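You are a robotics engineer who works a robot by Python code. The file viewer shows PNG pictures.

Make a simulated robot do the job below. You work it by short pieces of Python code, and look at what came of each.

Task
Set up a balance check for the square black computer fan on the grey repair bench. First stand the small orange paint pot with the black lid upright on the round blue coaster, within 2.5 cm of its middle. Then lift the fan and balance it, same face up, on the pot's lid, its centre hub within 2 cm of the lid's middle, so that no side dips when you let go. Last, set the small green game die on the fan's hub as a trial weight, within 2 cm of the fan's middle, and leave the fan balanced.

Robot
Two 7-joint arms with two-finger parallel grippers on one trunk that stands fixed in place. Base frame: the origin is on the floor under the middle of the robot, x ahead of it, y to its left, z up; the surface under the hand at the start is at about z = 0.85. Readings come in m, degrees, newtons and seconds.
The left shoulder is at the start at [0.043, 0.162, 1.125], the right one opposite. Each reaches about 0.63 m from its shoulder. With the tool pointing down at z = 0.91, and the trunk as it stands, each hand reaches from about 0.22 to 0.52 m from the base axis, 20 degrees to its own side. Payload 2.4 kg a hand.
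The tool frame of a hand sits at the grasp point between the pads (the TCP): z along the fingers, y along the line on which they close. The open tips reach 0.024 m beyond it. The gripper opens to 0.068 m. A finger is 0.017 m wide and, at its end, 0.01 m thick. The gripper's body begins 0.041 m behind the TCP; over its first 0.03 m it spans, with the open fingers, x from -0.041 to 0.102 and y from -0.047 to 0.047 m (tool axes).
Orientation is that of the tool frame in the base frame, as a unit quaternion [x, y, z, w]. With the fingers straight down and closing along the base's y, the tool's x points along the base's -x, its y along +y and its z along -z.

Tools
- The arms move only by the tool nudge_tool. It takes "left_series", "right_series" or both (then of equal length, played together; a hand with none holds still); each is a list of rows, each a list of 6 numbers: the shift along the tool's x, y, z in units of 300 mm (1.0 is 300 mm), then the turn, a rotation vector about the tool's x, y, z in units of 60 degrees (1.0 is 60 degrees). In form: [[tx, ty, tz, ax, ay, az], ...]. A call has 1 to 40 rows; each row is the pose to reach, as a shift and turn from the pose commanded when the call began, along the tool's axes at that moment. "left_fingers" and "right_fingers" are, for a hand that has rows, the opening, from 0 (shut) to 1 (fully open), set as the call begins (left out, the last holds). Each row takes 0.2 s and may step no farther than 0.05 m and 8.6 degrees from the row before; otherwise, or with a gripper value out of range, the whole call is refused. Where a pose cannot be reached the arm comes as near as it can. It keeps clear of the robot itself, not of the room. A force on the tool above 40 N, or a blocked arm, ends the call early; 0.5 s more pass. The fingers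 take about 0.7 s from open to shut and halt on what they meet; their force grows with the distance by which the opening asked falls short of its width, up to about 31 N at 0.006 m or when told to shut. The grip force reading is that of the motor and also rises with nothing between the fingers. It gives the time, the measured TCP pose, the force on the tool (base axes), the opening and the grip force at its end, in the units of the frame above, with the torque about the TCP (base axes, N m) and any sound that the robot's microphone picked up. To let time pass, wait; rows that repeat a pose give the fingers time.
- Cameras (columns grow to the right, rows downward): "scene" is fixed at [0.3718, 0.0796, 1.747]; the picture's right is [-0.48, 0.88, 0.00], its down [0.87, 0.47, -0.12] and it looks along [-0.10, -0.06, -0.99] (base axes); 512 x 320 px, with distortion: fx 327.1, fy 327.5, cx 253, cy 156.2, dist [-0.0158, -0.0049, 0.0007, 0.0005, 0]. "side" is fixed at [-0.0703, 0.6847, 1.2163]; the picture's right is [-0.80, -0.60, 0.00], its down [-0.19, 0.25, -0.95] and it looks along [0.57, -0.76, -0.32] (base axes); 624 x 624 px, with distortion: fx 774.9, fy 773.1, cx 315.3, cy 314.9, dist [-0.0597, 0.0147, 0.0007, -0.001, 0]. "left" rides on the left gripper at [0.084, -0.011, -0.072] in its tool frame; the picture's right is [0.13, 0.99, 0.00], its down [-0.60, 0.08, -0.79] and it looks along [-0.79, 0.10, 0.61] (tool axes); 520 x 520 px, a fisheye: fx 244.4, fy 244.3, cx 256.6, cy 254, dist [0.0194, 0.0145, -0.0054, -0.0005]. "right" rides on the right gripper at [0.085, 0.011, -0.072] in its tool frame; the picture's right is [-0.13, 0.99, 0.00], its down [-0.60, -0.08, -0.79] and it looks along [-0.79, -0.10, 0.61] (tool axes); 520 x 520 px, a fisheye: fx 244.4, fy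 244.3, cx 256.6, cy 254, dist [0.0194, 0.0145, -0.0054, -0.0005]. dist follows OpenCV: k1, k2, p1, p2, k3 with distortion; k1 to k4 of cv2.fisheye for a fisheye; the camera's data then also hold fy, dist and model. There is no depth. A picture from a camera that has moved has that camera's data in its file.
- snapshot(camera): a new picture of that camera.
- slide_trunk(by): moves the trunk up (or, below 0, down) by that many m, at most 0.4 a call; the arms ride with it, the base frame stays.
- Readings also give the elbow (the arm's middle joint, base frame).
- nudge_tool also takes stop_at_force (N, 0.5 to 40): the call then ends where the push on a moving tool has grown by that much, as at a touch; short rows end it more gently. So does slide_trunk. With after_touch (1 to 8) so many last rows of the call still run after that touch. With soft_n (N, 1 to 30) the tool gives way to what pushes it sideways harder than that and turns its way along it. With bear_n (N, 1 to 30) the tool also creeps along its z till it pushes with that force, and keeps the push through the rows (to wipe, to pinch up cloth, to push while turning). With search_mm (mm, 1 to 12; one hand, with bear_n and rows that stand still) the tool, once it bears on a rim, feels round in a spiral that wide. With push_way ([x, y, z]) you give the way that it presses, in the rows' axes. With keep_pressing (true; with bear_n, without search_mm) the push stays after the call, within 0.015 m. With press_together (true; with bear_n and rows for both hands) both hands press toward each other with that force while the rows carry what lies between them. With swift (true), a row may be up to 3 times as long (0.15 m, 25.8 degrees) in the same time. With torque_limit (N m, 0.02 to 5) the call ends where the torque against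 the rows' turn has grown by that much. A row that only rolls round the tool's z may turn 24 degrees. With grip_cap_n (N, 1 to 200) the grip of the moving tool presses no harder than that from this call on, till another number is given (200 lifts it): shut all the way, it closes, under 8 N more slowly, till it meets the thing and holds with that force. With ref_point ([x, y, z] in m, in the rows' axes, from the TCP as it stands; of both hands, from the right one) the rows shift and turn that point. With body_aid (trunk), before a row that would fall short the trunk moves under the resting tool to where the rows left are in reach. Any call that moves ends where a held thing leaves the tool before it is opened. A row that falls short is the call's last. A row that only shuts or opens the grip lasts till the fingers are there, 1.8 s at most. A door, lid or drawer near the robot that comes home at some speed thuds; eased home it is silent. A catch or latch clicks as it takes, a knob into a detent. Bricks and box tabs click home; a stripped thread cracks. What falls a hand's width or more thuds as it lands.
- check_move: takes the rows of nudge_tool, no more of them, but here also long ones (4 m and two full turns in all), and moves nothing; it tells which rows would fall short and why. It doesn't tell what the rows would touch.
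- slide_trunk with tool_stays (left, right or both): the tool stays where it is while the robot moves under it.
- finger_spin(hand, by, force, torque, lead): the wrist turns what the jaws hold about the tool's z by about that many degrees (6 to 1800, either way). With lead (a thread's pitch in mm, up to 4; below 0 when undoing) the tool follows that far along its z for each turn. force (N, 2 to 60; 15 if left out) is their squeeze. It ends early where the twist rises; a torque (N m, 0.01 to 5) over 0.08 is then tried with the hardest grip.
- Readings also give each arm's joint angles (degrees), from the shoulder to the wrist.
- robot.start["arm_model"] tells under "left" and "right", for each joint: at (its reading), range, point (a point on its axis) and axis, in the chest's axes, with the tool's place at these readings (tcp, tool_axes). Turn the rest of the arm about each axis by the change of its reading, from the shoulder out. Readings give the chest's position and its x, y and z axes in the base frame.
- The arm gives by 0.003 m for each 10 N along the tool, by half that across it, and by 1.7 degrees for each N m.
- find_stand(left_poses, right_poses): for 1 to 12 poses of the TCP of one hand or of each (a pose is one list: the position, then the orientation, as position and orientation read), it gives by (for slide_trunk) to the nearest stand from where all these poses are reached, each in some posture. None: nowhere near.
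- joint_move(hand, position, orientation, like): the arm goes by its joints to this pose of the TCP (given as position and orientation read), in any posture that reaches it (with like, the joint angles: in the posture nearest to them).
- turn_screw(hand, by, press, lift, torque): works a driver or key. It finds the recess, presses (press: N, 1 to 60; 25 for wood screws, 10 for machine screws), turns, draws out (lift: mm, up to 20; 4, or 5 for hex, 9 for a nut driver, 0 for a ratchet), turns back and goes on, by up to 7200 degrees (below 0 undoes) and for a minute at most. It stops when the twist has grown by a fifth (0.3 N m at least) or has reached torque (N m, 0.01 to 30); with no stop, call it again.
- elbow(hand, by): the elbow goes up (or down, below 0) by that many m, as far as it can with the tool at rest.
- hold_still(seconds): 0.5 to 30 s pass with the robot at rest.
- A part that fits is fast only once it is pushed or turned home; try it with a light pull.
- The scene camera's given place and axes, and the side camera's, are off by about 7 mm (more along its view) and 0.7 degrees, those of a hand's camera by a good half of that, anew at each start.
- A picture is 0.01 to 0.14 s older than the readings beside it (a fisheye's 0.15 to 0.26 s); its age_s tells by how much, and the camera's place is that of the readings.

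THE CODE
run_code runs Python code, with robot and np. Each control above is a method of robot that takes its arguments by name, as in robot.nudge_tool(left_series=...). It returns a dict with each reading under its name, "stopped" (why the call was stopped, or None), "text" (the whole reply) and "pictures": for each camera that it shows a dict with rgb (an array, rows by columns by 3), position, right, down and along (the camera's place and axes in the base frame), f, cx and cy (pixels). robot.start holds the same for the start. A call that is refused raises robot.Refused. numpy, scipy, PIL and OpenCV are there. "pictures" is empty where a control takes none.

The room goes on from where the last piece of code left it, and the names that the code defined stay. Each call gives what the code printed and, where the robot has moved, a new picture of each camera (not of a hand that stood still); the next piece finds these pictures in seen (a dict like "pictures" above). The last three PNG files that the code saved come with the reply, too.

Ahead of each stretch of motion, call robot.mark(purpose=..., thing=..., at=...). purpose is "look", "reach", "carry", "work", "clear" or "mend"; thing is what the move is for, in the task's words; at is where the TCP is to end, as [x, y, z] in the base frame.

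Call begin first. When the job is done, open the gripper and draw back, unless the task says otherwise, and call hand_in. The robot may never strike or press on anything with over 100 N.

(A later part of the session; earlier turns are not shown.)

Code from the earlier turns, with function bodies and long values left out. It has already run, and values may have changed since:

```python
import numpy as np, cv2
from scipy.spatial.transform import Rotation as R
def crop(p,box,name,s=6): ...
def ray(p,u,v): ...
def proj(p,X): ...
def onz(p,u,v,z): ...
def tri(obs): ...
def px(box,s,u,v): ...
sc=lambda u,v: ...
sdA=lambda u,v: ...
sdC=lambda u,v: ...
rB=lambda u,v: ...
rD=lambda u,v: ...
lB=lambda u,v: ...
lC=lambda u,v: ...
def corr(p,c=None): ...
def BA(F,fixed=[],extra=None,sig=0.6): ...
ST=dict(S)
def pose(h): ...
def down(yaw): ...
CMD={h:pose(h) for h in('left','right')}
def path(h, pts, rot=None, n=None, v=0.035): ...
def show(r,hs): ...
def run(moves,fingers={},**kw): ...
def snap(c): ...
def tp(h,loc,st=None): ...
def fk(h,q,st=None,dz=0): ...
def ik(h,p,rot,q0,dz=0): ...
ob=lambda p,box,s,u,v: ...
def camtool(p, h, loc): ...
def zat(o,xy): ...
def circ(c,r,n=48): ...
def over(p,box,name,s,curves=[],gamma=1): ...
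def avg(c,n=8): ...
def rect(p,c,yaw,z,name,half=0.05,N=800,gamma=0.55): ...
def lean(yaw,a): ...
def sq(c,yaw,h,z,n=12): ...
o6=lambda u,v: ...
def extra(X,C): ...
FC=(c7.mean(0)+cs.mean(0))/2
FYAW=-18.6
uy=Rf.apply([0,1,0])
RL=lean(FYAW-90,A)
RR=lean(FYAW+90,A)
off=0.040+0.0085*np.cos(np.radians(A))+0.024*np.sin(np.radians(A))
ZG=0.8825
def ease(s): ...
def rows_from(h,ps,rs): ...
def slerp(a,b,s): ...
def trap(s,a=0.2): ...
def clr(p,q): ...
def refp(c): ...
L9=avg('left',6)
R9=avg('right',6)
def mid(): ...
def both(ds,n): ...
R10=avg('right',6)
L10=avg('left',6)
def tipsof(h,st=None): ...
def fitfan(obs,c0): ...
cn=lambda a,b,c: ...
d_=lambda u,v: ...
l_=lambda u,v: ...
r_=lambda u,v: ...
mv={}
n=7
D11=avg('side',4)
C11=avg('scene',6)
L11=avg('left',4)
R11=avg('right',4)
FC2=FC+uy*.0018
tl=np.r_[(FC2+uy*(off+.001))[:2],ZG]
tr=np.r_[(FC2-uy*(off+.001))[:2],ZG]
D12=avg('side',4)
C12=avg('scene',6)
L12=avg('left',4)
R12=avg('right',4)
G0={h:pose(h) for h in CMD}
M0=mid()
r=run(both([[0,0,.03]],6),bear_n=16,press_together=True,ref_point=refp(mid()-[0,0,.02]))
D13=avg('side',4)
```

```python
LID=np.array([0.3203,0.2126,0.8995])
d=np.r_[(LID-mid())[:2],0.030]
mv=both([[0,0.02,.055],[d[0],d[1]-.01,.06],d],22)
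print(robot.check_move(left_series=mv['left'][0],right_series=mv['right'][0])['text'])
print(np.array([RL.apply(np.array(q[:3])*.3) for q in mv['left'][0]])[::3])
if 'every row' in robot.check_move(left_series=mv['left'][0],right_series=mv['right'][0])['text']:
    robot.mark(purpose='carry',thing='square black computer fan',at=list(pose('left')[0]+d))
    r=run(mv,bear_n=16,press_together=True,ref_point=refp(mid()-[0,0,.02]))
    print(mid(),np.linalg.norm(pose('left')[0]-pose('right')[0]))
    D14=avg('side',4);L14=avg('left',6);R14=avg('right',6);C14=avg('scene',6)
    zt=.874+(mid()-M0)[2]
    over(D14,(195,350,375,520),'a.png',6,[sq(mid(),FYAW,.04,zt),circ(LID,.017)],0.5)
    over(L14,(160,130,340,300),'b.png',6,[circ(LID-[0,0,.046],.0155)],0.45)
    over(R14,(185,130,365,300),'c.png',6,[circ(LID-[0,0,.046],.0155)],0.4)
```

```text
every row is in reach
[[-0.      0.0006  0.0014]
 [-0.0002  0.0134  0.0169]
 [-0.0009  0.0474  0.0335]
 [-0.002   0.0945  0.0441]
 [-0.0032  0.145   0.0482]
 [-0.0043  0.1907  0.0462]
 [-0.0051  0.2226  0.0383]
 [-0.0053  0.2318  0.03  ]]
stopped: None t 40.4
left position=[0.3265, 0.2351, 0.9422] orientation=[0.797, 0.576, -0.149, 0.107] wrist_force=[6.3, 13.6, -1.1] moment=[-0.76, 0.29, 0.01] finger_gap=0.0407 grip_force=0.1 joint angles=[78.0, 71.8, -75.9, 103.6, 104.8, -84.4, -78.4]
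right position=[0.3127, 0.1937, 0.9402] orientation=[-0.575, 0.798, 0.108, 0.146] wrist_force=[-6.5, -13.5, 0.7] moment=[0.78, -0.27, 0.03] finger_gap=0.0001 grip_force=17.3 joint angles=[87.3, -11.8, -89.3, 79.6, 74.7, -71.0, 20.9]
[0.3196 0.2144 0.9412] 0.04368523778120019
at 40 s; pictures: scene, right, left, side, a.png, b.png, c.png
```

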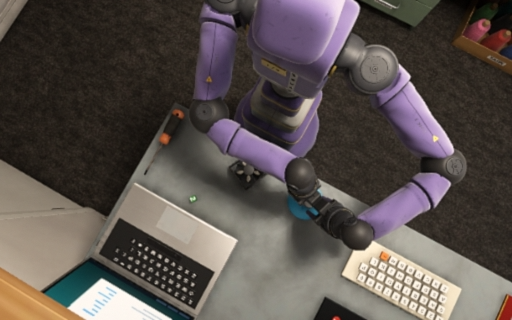

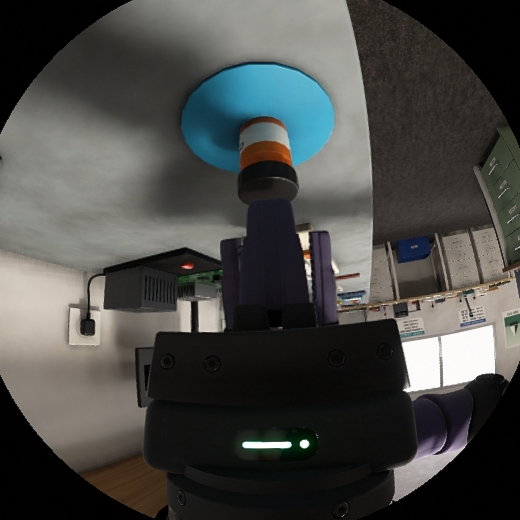

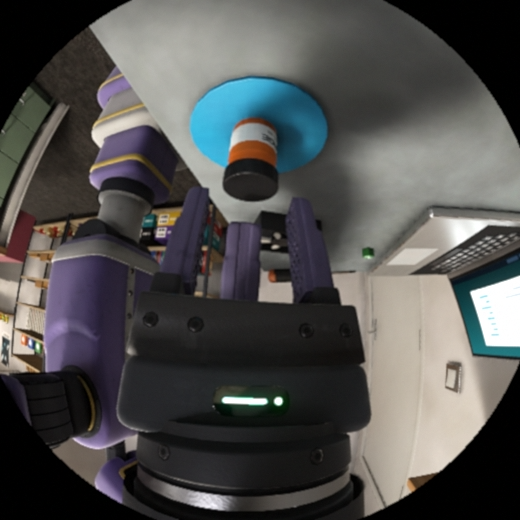

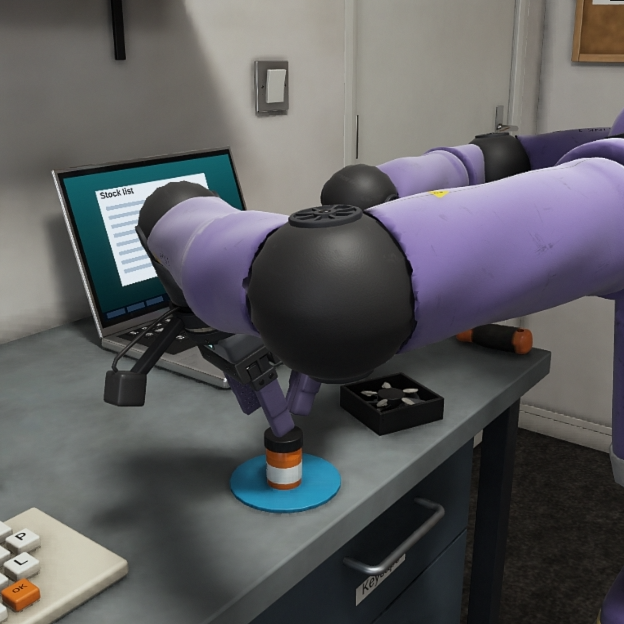

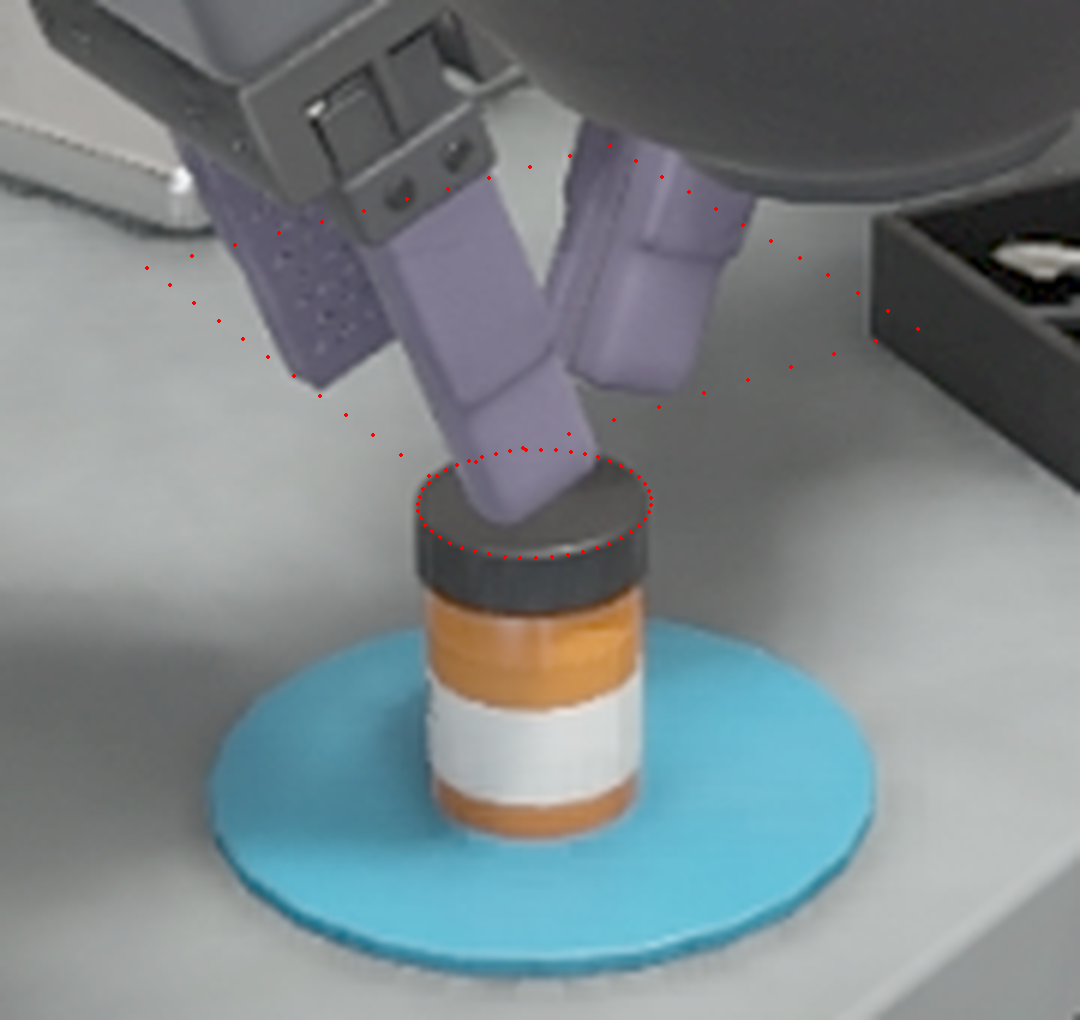

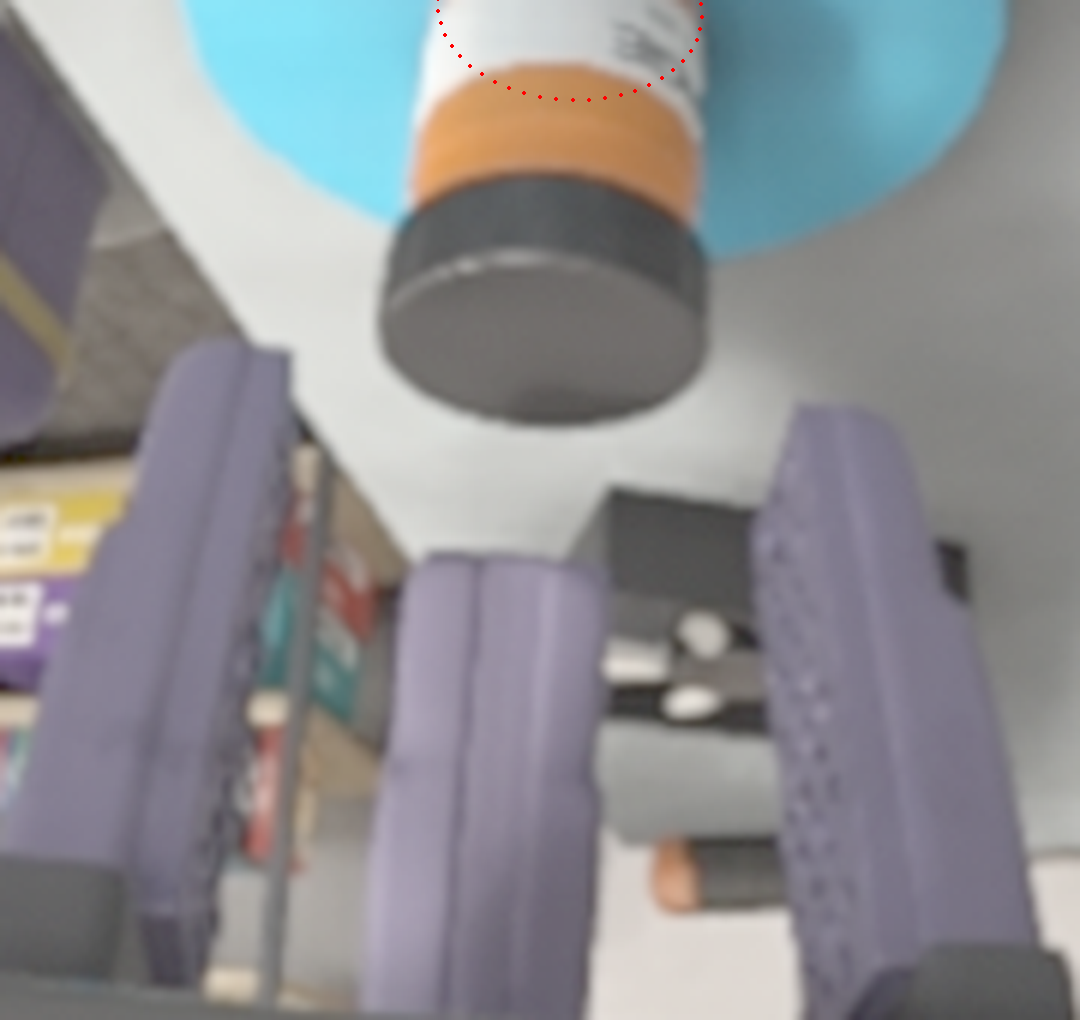

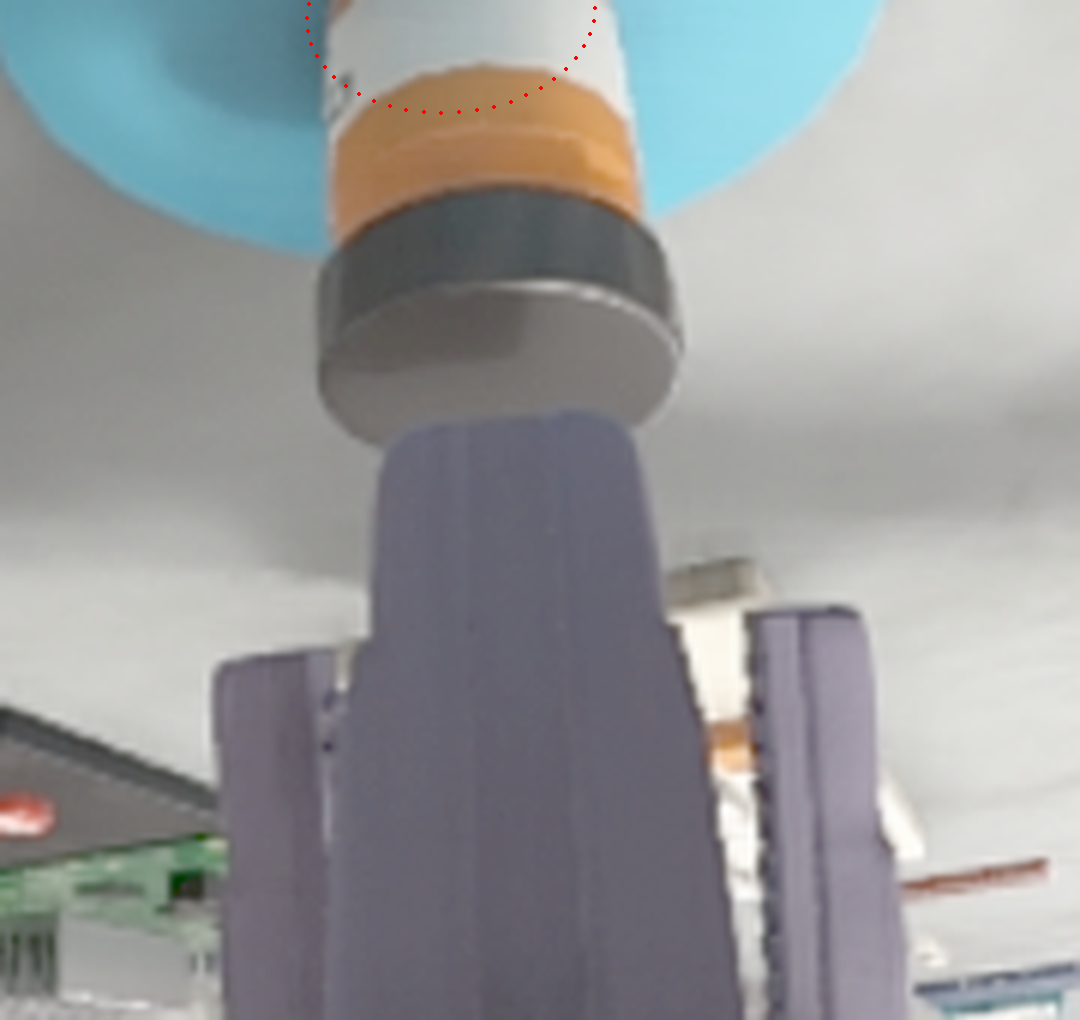

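```python
print(r['text'])
for nm,a,b in[(9,L9,R9),(10,L10,R10),(11,L11,R11),(12,L12,R12),(14,L14,R14)]:
    pl,pr=camtool(a,'left',[0,0,0]),camtool(b,'right',[0,0,0]); print(nm,pl,pr,np.linalg.norm(pl-pr))
over(D14,(330,360,460,445),'a.png',8,[],0.5)
over(C14,(210,140,285,205),'b.png',10,[],0.5)
```

```text
time: 40.4
left_position: [0.3265, 0.2351, 0.9422]
left_orientation: [0.797, 0.576, -0.149, 0.107]
left_wrist_force: [6.3, 13.6, -1.1]
left_moment: [-0.76, 0.29, 0.01]
left_finger_gap: 0.0407
left_grip_force: 0.1
left_joint angles: [78.0, 71.8, -75.9, 103.6, 104.8, -84.4, -78.4]
left_elbow: [0.1379, 0.382, 1.1063]
right_position: [0.3127, 0.1937, 0.9402]
right_orientation: [-0.575, 0.798, 0.108, 0.146]
right_wrist_force: [-6.5, -13.5, 0.7]
right_moment: [0.78, -0.27, 0.03]
right_finger_gap: 0.0001
right_grip_force: 17.3
right_joint angles: [87.3, -11.8, -89.3, 79.6, 74.7, -71.0, 20.9]
right_elbow: [0.2675, -0.0839, 1.0998]
left joints allow a turn about the tool's z of: [90.0, -140.0]
right joints allow a turn about the tool's z of: [140.0, -160.0]
trunk travel left (down, up): [-0.343, 0.506]
chest position: [0.0273, 0.0024, 1.1301]
chest axes: [[0.9955, -0.0003, -0.0944], [0.0, 1.0, -0.0028], [0.0944, 0.0028, 0.9955]]
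9 [0.3423 0.0315 0.8843] [ 0.3042 -0.0738  0.8824] 0.11203239300501053
10 [0.3407 0.0322 0.9135] [ 0.3055 -0.0735  0.9126] 0.11138578674982803
11 [0.3418 0.0338 0.8865] [ 0.3024 -0.0743  0.8858] 0.11506189438519994
12 [0.3427 0.0319 0.8813] [ 0.3066 -0.0733  0.8818] 0.11124809624696722
14 [0.3268 0.235  0.9426] [0.3117 0.1936 0.9402] 0.044144788199449794
at 40 s; pictures: a.png, b.png
```

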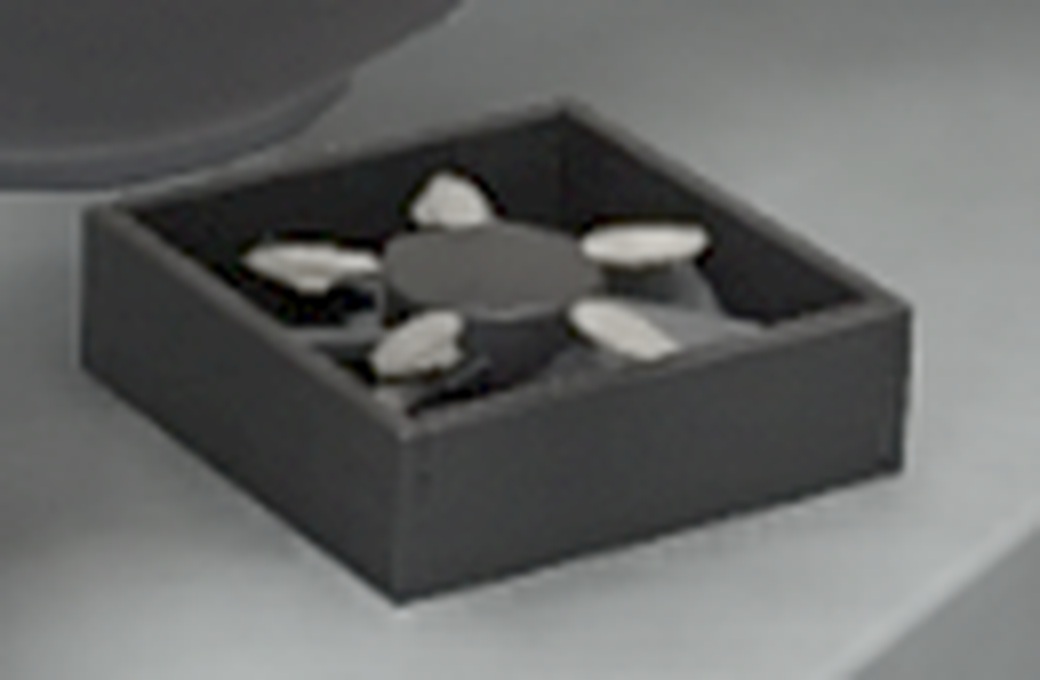

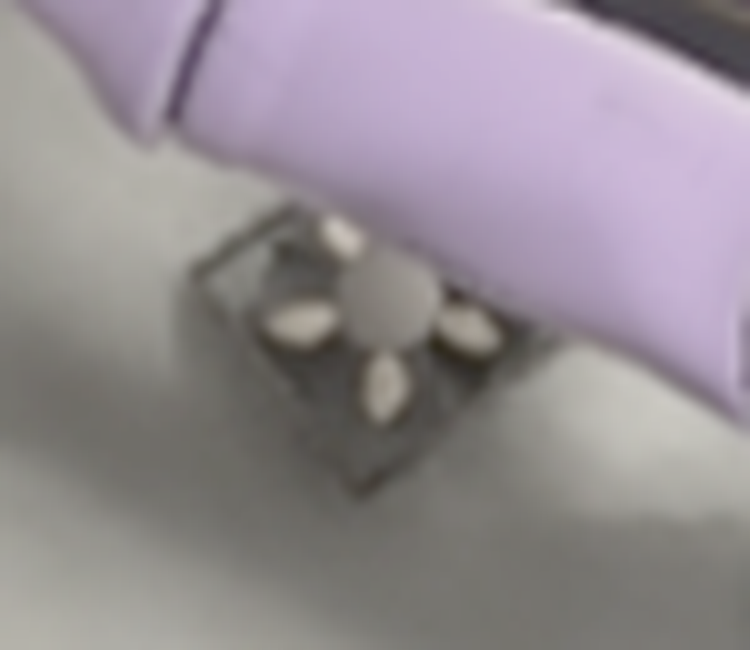

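```python
d_=lambda u,v:ob(D14,(330,360),8,u,v); c_=lambda u,v:ob(C14,(210,140),10,u,v)
xf=fitfan([(cn(1,1,1),d_(80,207)),(cn(1,1,-1),d_(81,366)),(cn(-1,1,-1),d_(396,609)),(cn(-1,1,1),d_(400,438)),(cn(-1,-1,1),d_(914,301)),(cn(-1,-1,-1),d_(904,468)),(cn(1,-1,1),d_(562,94)),
 ([0,0,.0103],d_(492,269)),([0,0,.0103],c_(390,299)),(cn(-1,1,-1),ob(L14,(160,130),6,611,485)),(cn(1,1,-1),ob(L14,(160,130),6,968,541))],[.32,.02,.862])
FC=xf[:3].copy(); FY=xf[3]
GAP=0.050; dc=0.0398*2**.5-GAP/2; offV=dc+0.0085*np.cos(np.radians(19))+0.024*np.sin(np.radians(19)); print(offV)
ql=np.array(ST['left_joint angles']); qr=np.array(ST['right_joint angles'])
for ang in(FY+45,FY+135):
    u=np.array([np.cos(np.radians(ang)),np.sin(np.radians(ang)),0])
    print('axis',ang)
    for c in([FC[0],FC[1],ZG],[LID[0],LID[1],.935]):
        print(ik('left',c+u*offV,lean(ang-180,20),ql),ik('right',c-u*offV,lean(ang,20),qr),'cams',c+u*.17,c-u*.17)
```

```text
fan [  0.3224   0.0319   0.8618 -24.2083  -0.2054  -0.2494] res [-0.  -0.2 -0.3  0.4  0.1 -0.1  0.2 -0.5 -0.1  0.   0.   0.1  0.7 -0.2
 -0.3 -0.4 -0.5  0.  -0.7 -1.4  0.5 -0.1]
0.04713624338201515
axis 20.79170047379156
(array([  79.,   22.,  -86.,   74.,   95.,  -90., -108.]), np.float64(0.0)) (array([ 71.,  22., -92., 126.,  46., -91.,  82.]), np.float64(0.0)) cams [0.4813 0.0922 0.8825] [ 0.1635 -0.0285  0.8825]
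(array([  84.,   51.,  -81.,   80.,   98., -102., -129.]), np.float64(0.0)) (array([ 83., -21., -90.,  83.,  59., -89.,  82.]), np.float64(4.4)) cams [0.4792 0.2729 0.935 ] [0.1614 0.1523 0.935 ]
axis 110.79170047379156
(array([ 61.,  50., -74., 124.,  66., -73.,   2.]), np.float64(0.0)) (array([ 78.,  30., -88.,  97.,  89., -71., -46.]), np.float64(0.0)) cams [0.262  0.1908 0.8825] [ 0.3827 -0.1271  0.8825]
(array([ 75.,  86., -78., 117.,  98., -68., -41.]), np.float64(0.0)) (array([ 84., -12., -83.,  62.,  88., -77., -39.]), np.float64(0.0)) cams [0.26   0.3715 0.935 ] [0.3806 0.0537 0.935 ]
at 40 s; pictures: none, as the robot has not moved
```

```python
ANG=FY+135; U=lambda a:np.array([np.cos(np.radians(a)),np.sin(np.radians(a)),0]); u=U(ANG); w=U(ANG-90)
pl=(pose('left')[0]+camtool(L14,'left',[0,0,0]))/2; pr=(pose('right')[0]+camtool(R14,'right',[0,0,0]))/2
CMD['left']=(pl-uy*.004,RL); CMD['right']=(pr+uy*.005,RR)
m0=(CMD['left'][0]+CMD['right'][0])/2; a0=FYAW+90
n=18; mv={}
for h,sg in(('left',1),('right',-1)):
    p0=CMD[h][0]; d0=(p0-m0)@uy*sg; e0=p0-m0-sg*d0*uy; ps=[];rs=[]
    for t in np.arange(1,n+1)/n:
        s=ease((t-.08)/.68); a=a0+(ANG-a0)*s
        p=m0+(FC-m0)*s+sg*U(a)*(d0+(offV+.010-d0)*ease(t/.22))+e0*(1-s)
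        p[2]=p0[2]+.012*ease(t/.2)+(ZG-p0[2]-.012)*ease((t-.55)/.45)
        ps.append(p); rs.append(lean(a-180 if sg>0 else a,20))
    mv[h]=rows_from(h,ps,rs)
    if h=='left': print(np.array([np.r_[p,np.linalg.norm((p+q.apply([.097,-.011,-.06])-LID)[:2]),(p+q.apply([.097,-.011,-.06]))[2]] for p,q in zip(ps,rs)])[6:])
ck=robot.check_move(left_series=mv['left'][0],right_series=mv['right'][0])['text']; print(ck)
```

```text
[[0.3225 0.1929 0.9544 0.0924 0.9776]
 [0.318  0.1705 0.9544 0.0715 0.9776]
 [0.3137 0.1482 0.9544 0.0555 0.9776]
 [0.3097 0.1273 0.9544 0.0499 0.9776]
 [0.3064 0.1093 0.9508 0.0552 0.974 ]
 [0.3039 0.0953 0.9424 0.0646 0.9656]
 [0.3024 0.087  0.9309 0.0716 0.9541]
 [0.3021 0.0853 0.9178 0.0732 0.941 ]
 [0.3021 0.0853 0.9048 0.0732 0.928 ]
 [0.3021 0.0853 0.8935 0.0732 0.9167]
 [0.3021 0.0853 0.8855 0.0732 0.9087]
 [0.3021 0.0853 0.8825 0.0732 0.9057]]
every row is in reach
at 40 s; pictures: scene, side
```

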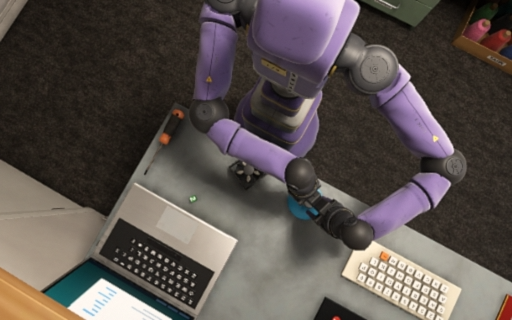

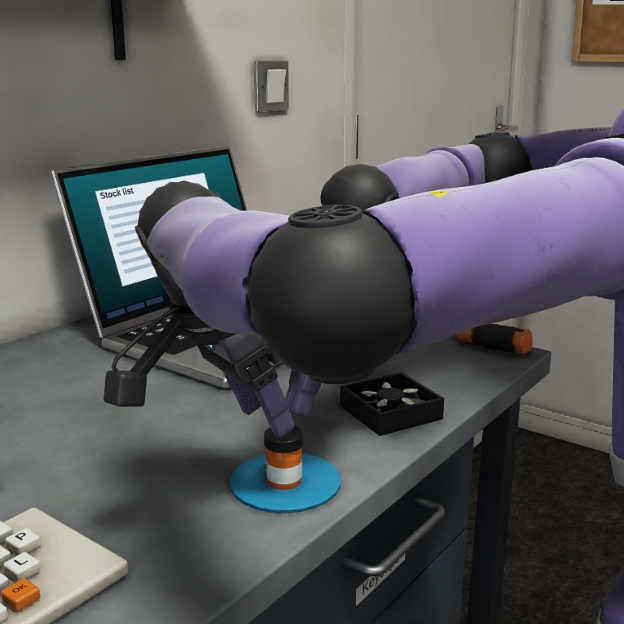

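```python
robot.mark(purpose='mend',thing='square black computer fan',at=list(mv['left'][1][0]))
r=run(mv,{'left':GAP/.068,'right':GAP/.068},grip_cap_n=200)
D15=avg('side',4);L15=avg('left',4);R15=avg('right',4);C15=avg('scene',6)
for h,p in(('left',L15),('right',R15)): print(h,CMD[h][0],pose(h)[0],camtool(p,h,[0,0,0]))
over(C15,(200,130,295,215),'a.png',10,[sq(FC,FY,.04,.874)],0.5)
over(L15,(150,145,350,305),'b.png',5,[sq(FC,FY,.04,.874)],0.45)
over(R15,(170,145,370,305),'c.png',5,[sq(FC,FY,.04,.874)],0.4)
```

```text
stopped: None t 44.9
left position=[0.3027, 0.0834, 0.8813] orientation=[0.558, 0.812, -0.099, 0.142] wrist_force=[0.2, 0.8, -0.4] moment=[-0.01, -0.04, 0.01] finger_gap=0.0497 grip_force=0.1 joint angles=[70.1, 53.7, -85.1, 126.8, 67.5, -66.7, 4.3]
right position=[0.3417, -0.0265, 0.8835] orientation=[0.81, -0.56, -0.145, -0.097] wrist_force=[0.2, 0.0, 0.4] moment=[0.02, -0.01, 0.0] finger_gap=0.0503 grip_force=0.1 joint angles=[77.7, 33.2, -87.1, 99.5, 89.0, -71.8, -47.2]
left [0.3021 0.0853 0.8825] [0.3027 0.0834 0.8813] [0.303  0.0843 0.882 ]
right [ 0.3427 -0.0216  0.8825] [ 0.3417 -0.0265  0.8835] [ 0.34   -0.0281  0.8843]
at 45 s; pictures: scene, right, left, side, a.png, b.png, c.png
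```

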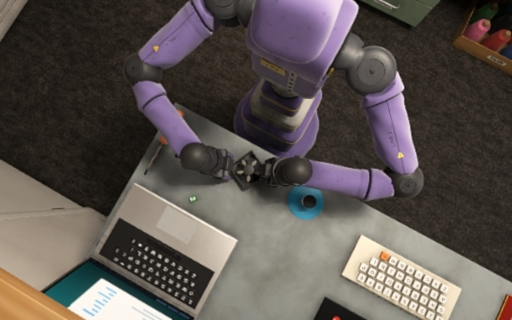

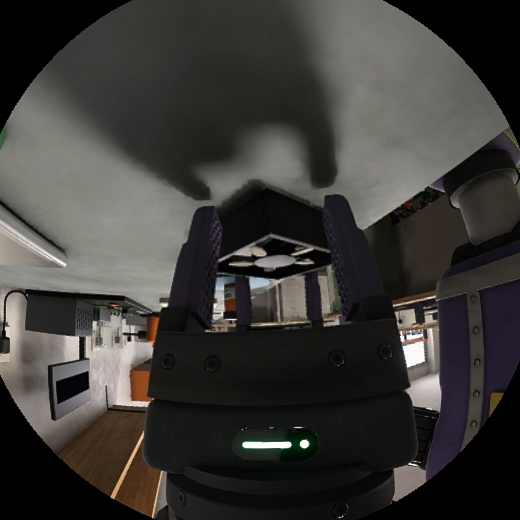

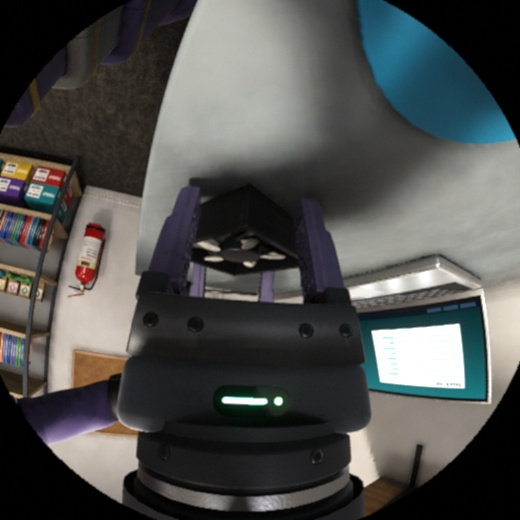

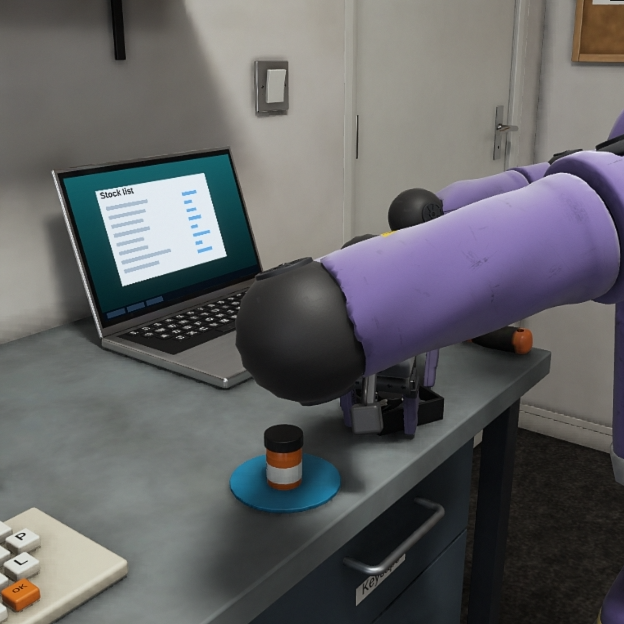

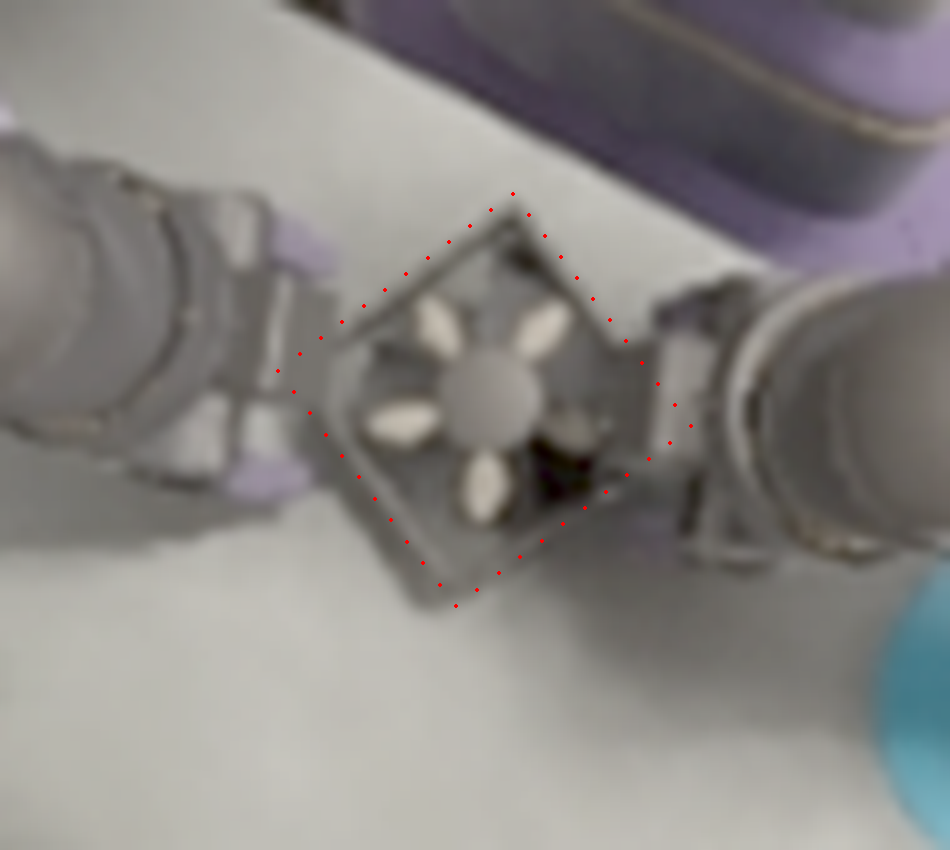

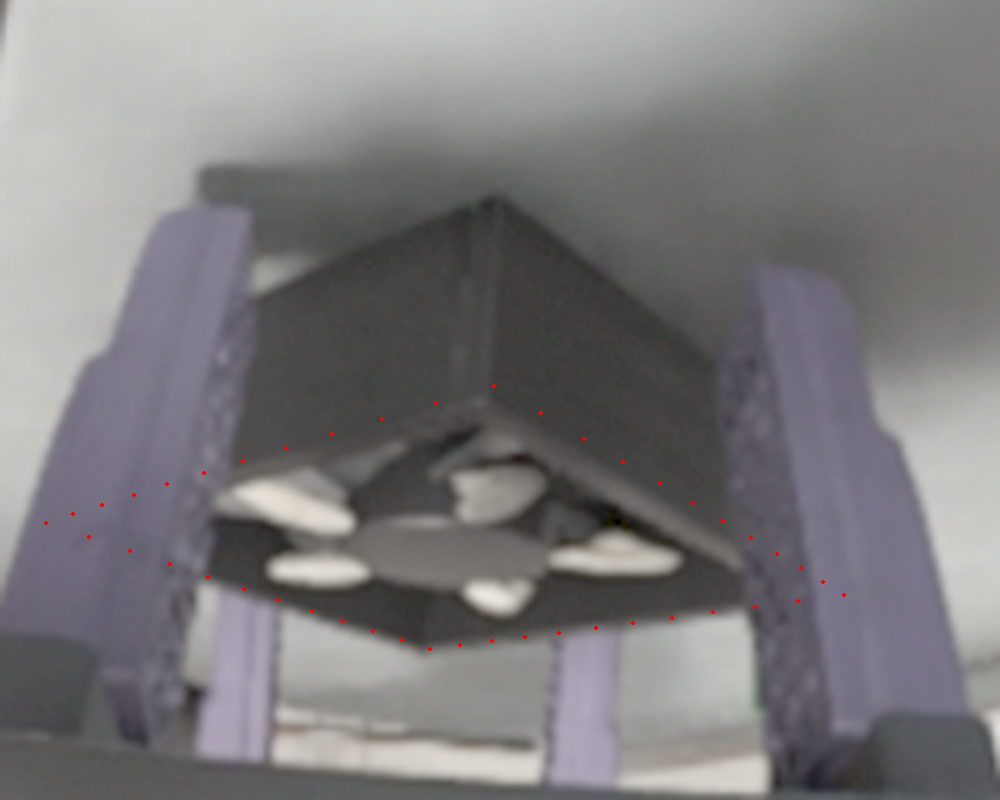

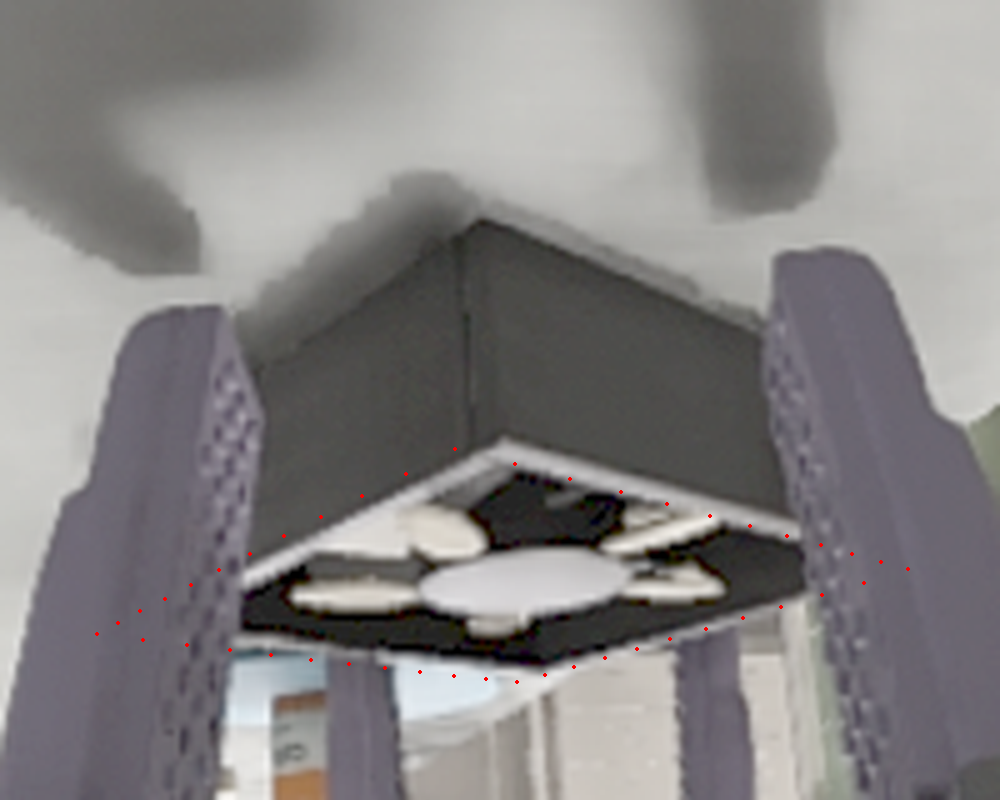

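```python
robot.mark(purpose='reach',thing='square black computer fan',at=list(pose('left')[0]-u*.009))
r=run({'left':path('left',[CMD['left'][0]-u*.008+[0,0,.0005]],n=3),'right':path('right',[CMD['right'][0]+u*.013+w*.0015-[0,0,.001]],n=3)})
r=run({h:path(h,[CMD[h][0]],n=7) for h in CMD},bear_n=22,press_together=True,ref_point=refp(FC))
print(r['left_mean force'],r['right_mean force'],np.linalg.norm(pose('left')[0]-pose('right')[0]),mid())
L16=avg('left',4);R16=avg('right',4);C16=avg('scene',6)
over(C16,(200,130,295,215),'a.png',10,[sq(FC,FY,.04,.874)],0.5)
over(L16,(150,145,350,305),'b.png',5,[],0.45)
over(R16,(170,145,370,305),'c.png',5,[],0.4)
```

```text
stopped: None t 45.9
left position=[0.3052, 0.0779, 0.8817] orientation=[0.558, 0.811, -0.099, 0.142] wrist_force=[0.2, -0.7, 0.5] moment=[-0.02, 0.02, 0.01] finger_gap=0.0497 grip_force=0.1 joint angles=[70.4, 51.8, -84.9, 125.7, 67.4, -67.2, 5.0]
right position=[0.3393, -0.0136, 0.8821] orientation=[0.81, -0.56, -0.145, -0.097] wrist_force=[0.1, 0.7, -0.8] moment=[0.03, 0.03, -0.06] finger_gap=0.0503 grip_force=0.1 joint angles=[77.4, 31.1, -87.4, 99.3, 88.0, -71.6, -45.1]
stopped: None t 47.7
left position=[0.3049, 0.074, 0.8816] orientation=[0.56, 0.813, -0.095, 0.131] wrist_force=[-10.7, 21.2, 0.3] moment=[0.37, 0.21, -0.14] finger_gap=0.0509 grip_force=3.8 joint angles=[70.9, 50.2, -85.0, 125.1, 67.8, -69.1, 5.9]
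right position=[0.3384, -0.0126, 0.8831] orientation=[0.81, -0.564, -0.134, -0.089] wrist_force=[10.9, -20.9, 0.6] moment=[-0.42, -0.28, -0.14] finger_gap=0.051 grip_force=6.2 joint angles=[78.0, 30.0, -87.7, 99.6, 86.7, -72.5, -42.8]
[-8.99, 16.52, 1.01] [9.24, -16.24, 0.18] 0.09286581717725849 [0.3216 0.0307 0.8823]
at 48 s; pictures: scene, right, left, side, a.png, b.png, c.png
```

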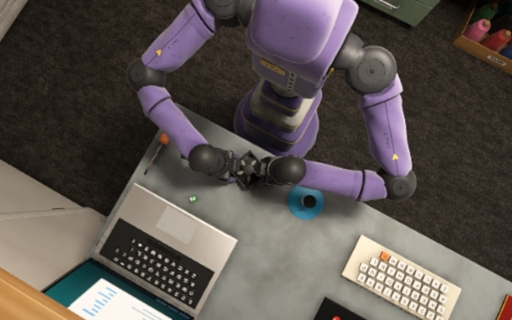

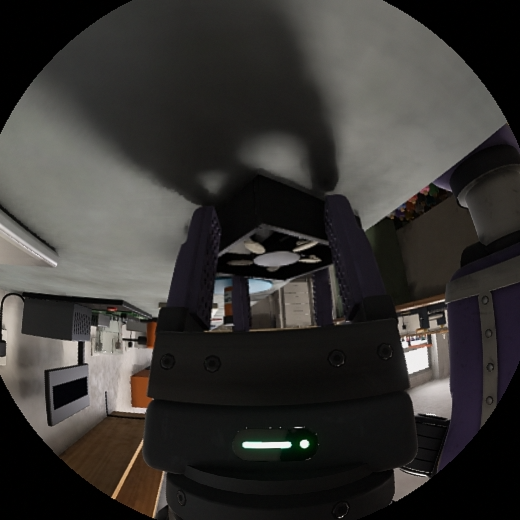

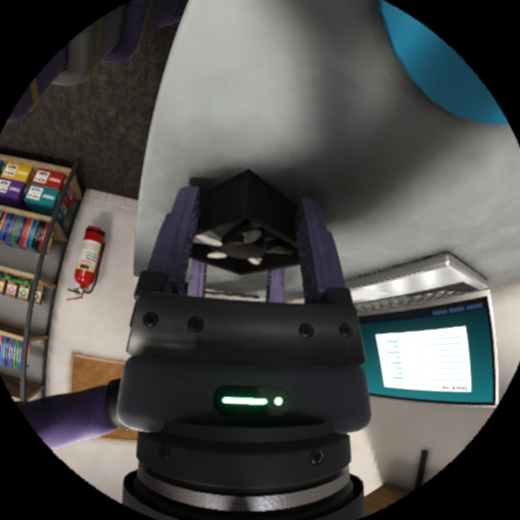

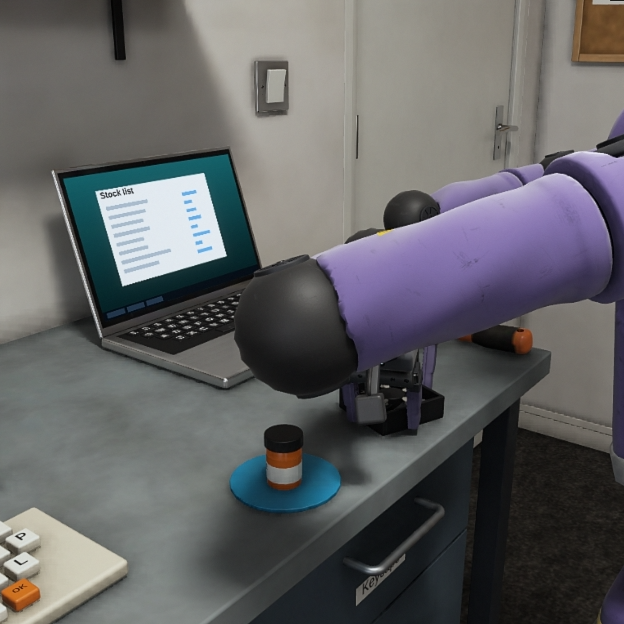

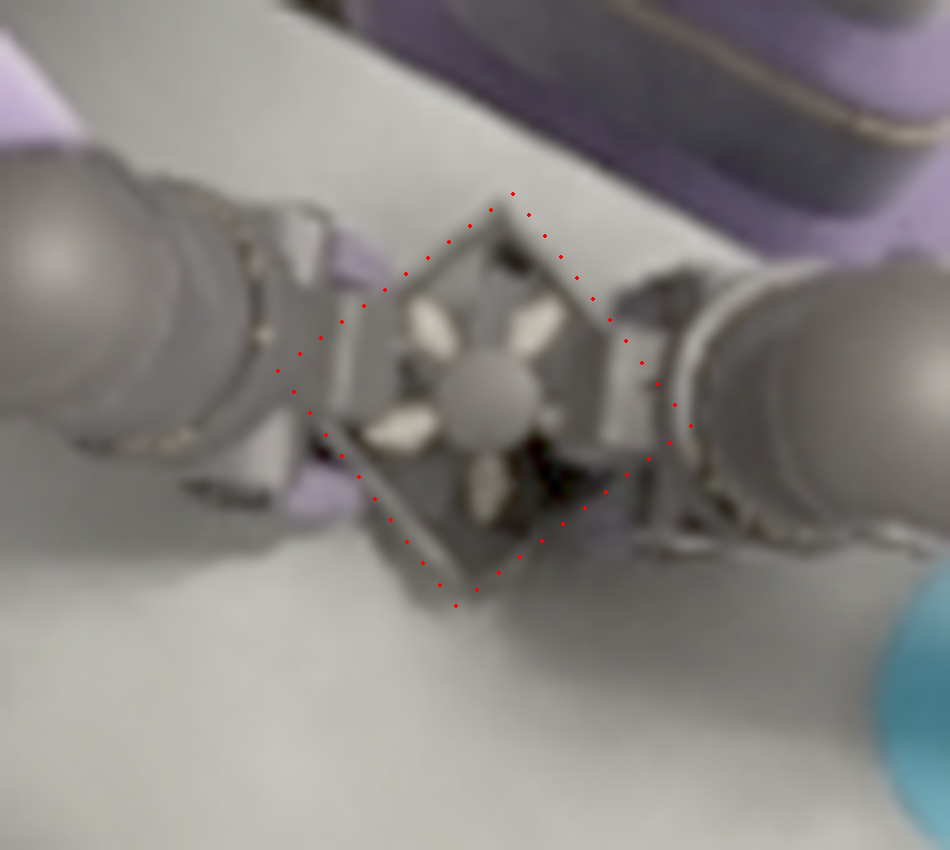

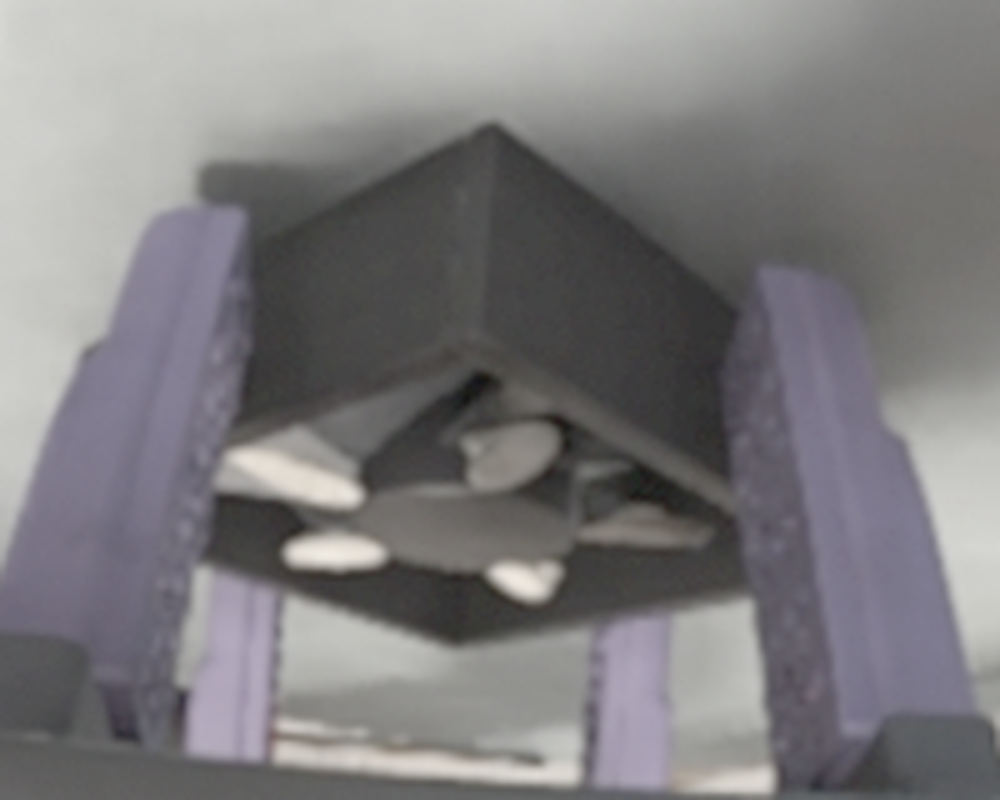

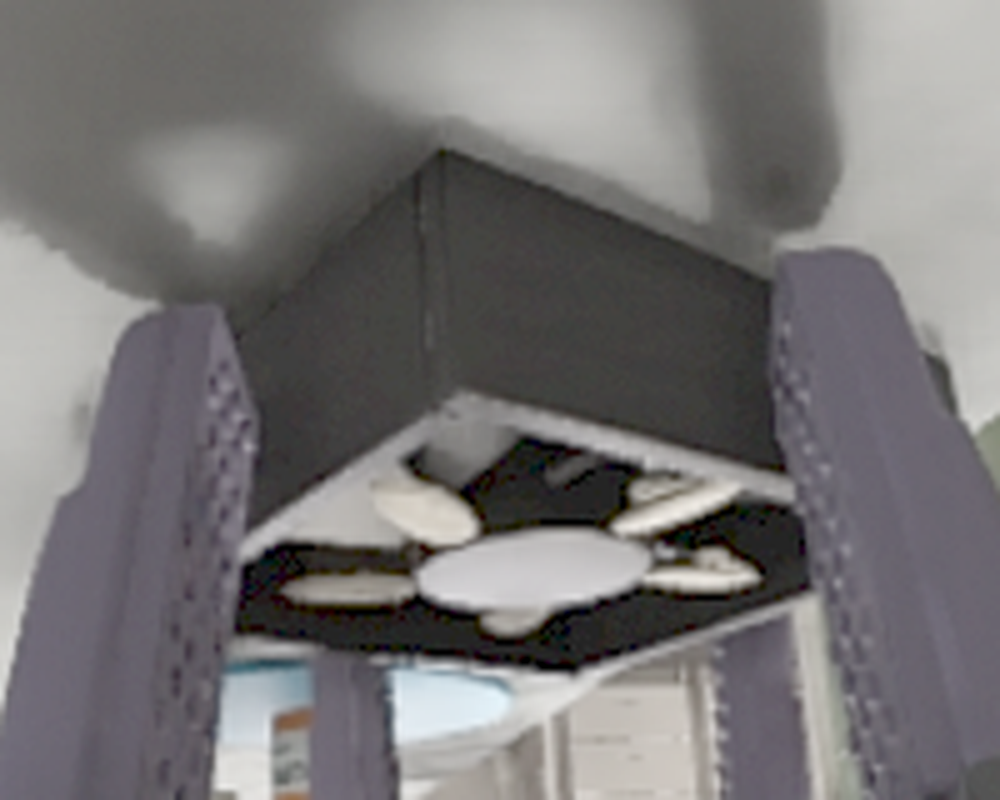

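```python
M0=mid()
def bez(C,n,a=0.2):
    from math import comb
    C=np.array([[0,0,0]]+[list(c) for c in C],float); m=len(C)-1; t=np.linspace(0,1,400)
    B=sum(comb(m,i)*((1-t)**(m-i)*t**i)[:,None]*C[i] for i in range(m+1))
    L=np.r_[0,np.cumsum(np.linalg.norm(np.diff(B,axis=0),axis=1))]
    print('length',L[-1],'peak v',L[-1]/(n*.2)/(1-a))
    return np.array([[np.interp(trap(i/n,a)*L[-1],L,B[:,j]) for j in range(3)] for i in range(1,n+1)])
def both2(D): return {h:rows_from(h,[CMD[h][0]+d for d in D],[CMD[h][1]]*len(D)) for h in CMD}
D=bez([[0,0,.012],[0,.03,.010],[0,.06,.016]],17)
robot.mark(purpose='carry',thing='square black computer fan',at=list(pose('left')[0]+D[-1]))
r=run(both2(D),bear_n=22,press_together=True,ref_point=refp(mid()-[0,0,.02]))
print(np.linalg.norm(pose('left')[0]-pose('right')[0]),mid())
L17=avg('left',4);R17=avg('right',4)
over(L17,(150,145,350,305),'b.png',5,[],0.45)
over(R17,(170,145,370,305),'c.png',5,[],0.4)
```

```text
length 0.06473253340720099 peak v 0.0237987255173533
stopped: None t 51.6
left position=[0.3067, 0.1342, 0.8968] orientation=[0.559, 0.813, -0.094, 0.131] wrist_force=[-10.0, 19.6, -0.4] moment=[0.41, 0.18, -0.08] finger_gap=0.0513 grip_force=4.8 joint angles=[71.6, 64.2, -82.0, 127.1, 76.2, -67.0, -6.8]
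right position=[0.3384, 0.0493, 0.8987] orientation=[0.81, -0.564, -0.134, -0.088] wrist_force=[10.1, -20.1, 0.0] moment=[-0.43, -0.19, -0.1] finger_gap=0.0511 grip_force=6.4 joint angles=[79.9, 17.2, -86.7, 92.2, 86.6, -74.5, -37.3]
0.09064496676594902 [0.3226 0.0917 0.8978]
at 52 s; pictures: scene, right, left, side, b.png, c.png
```

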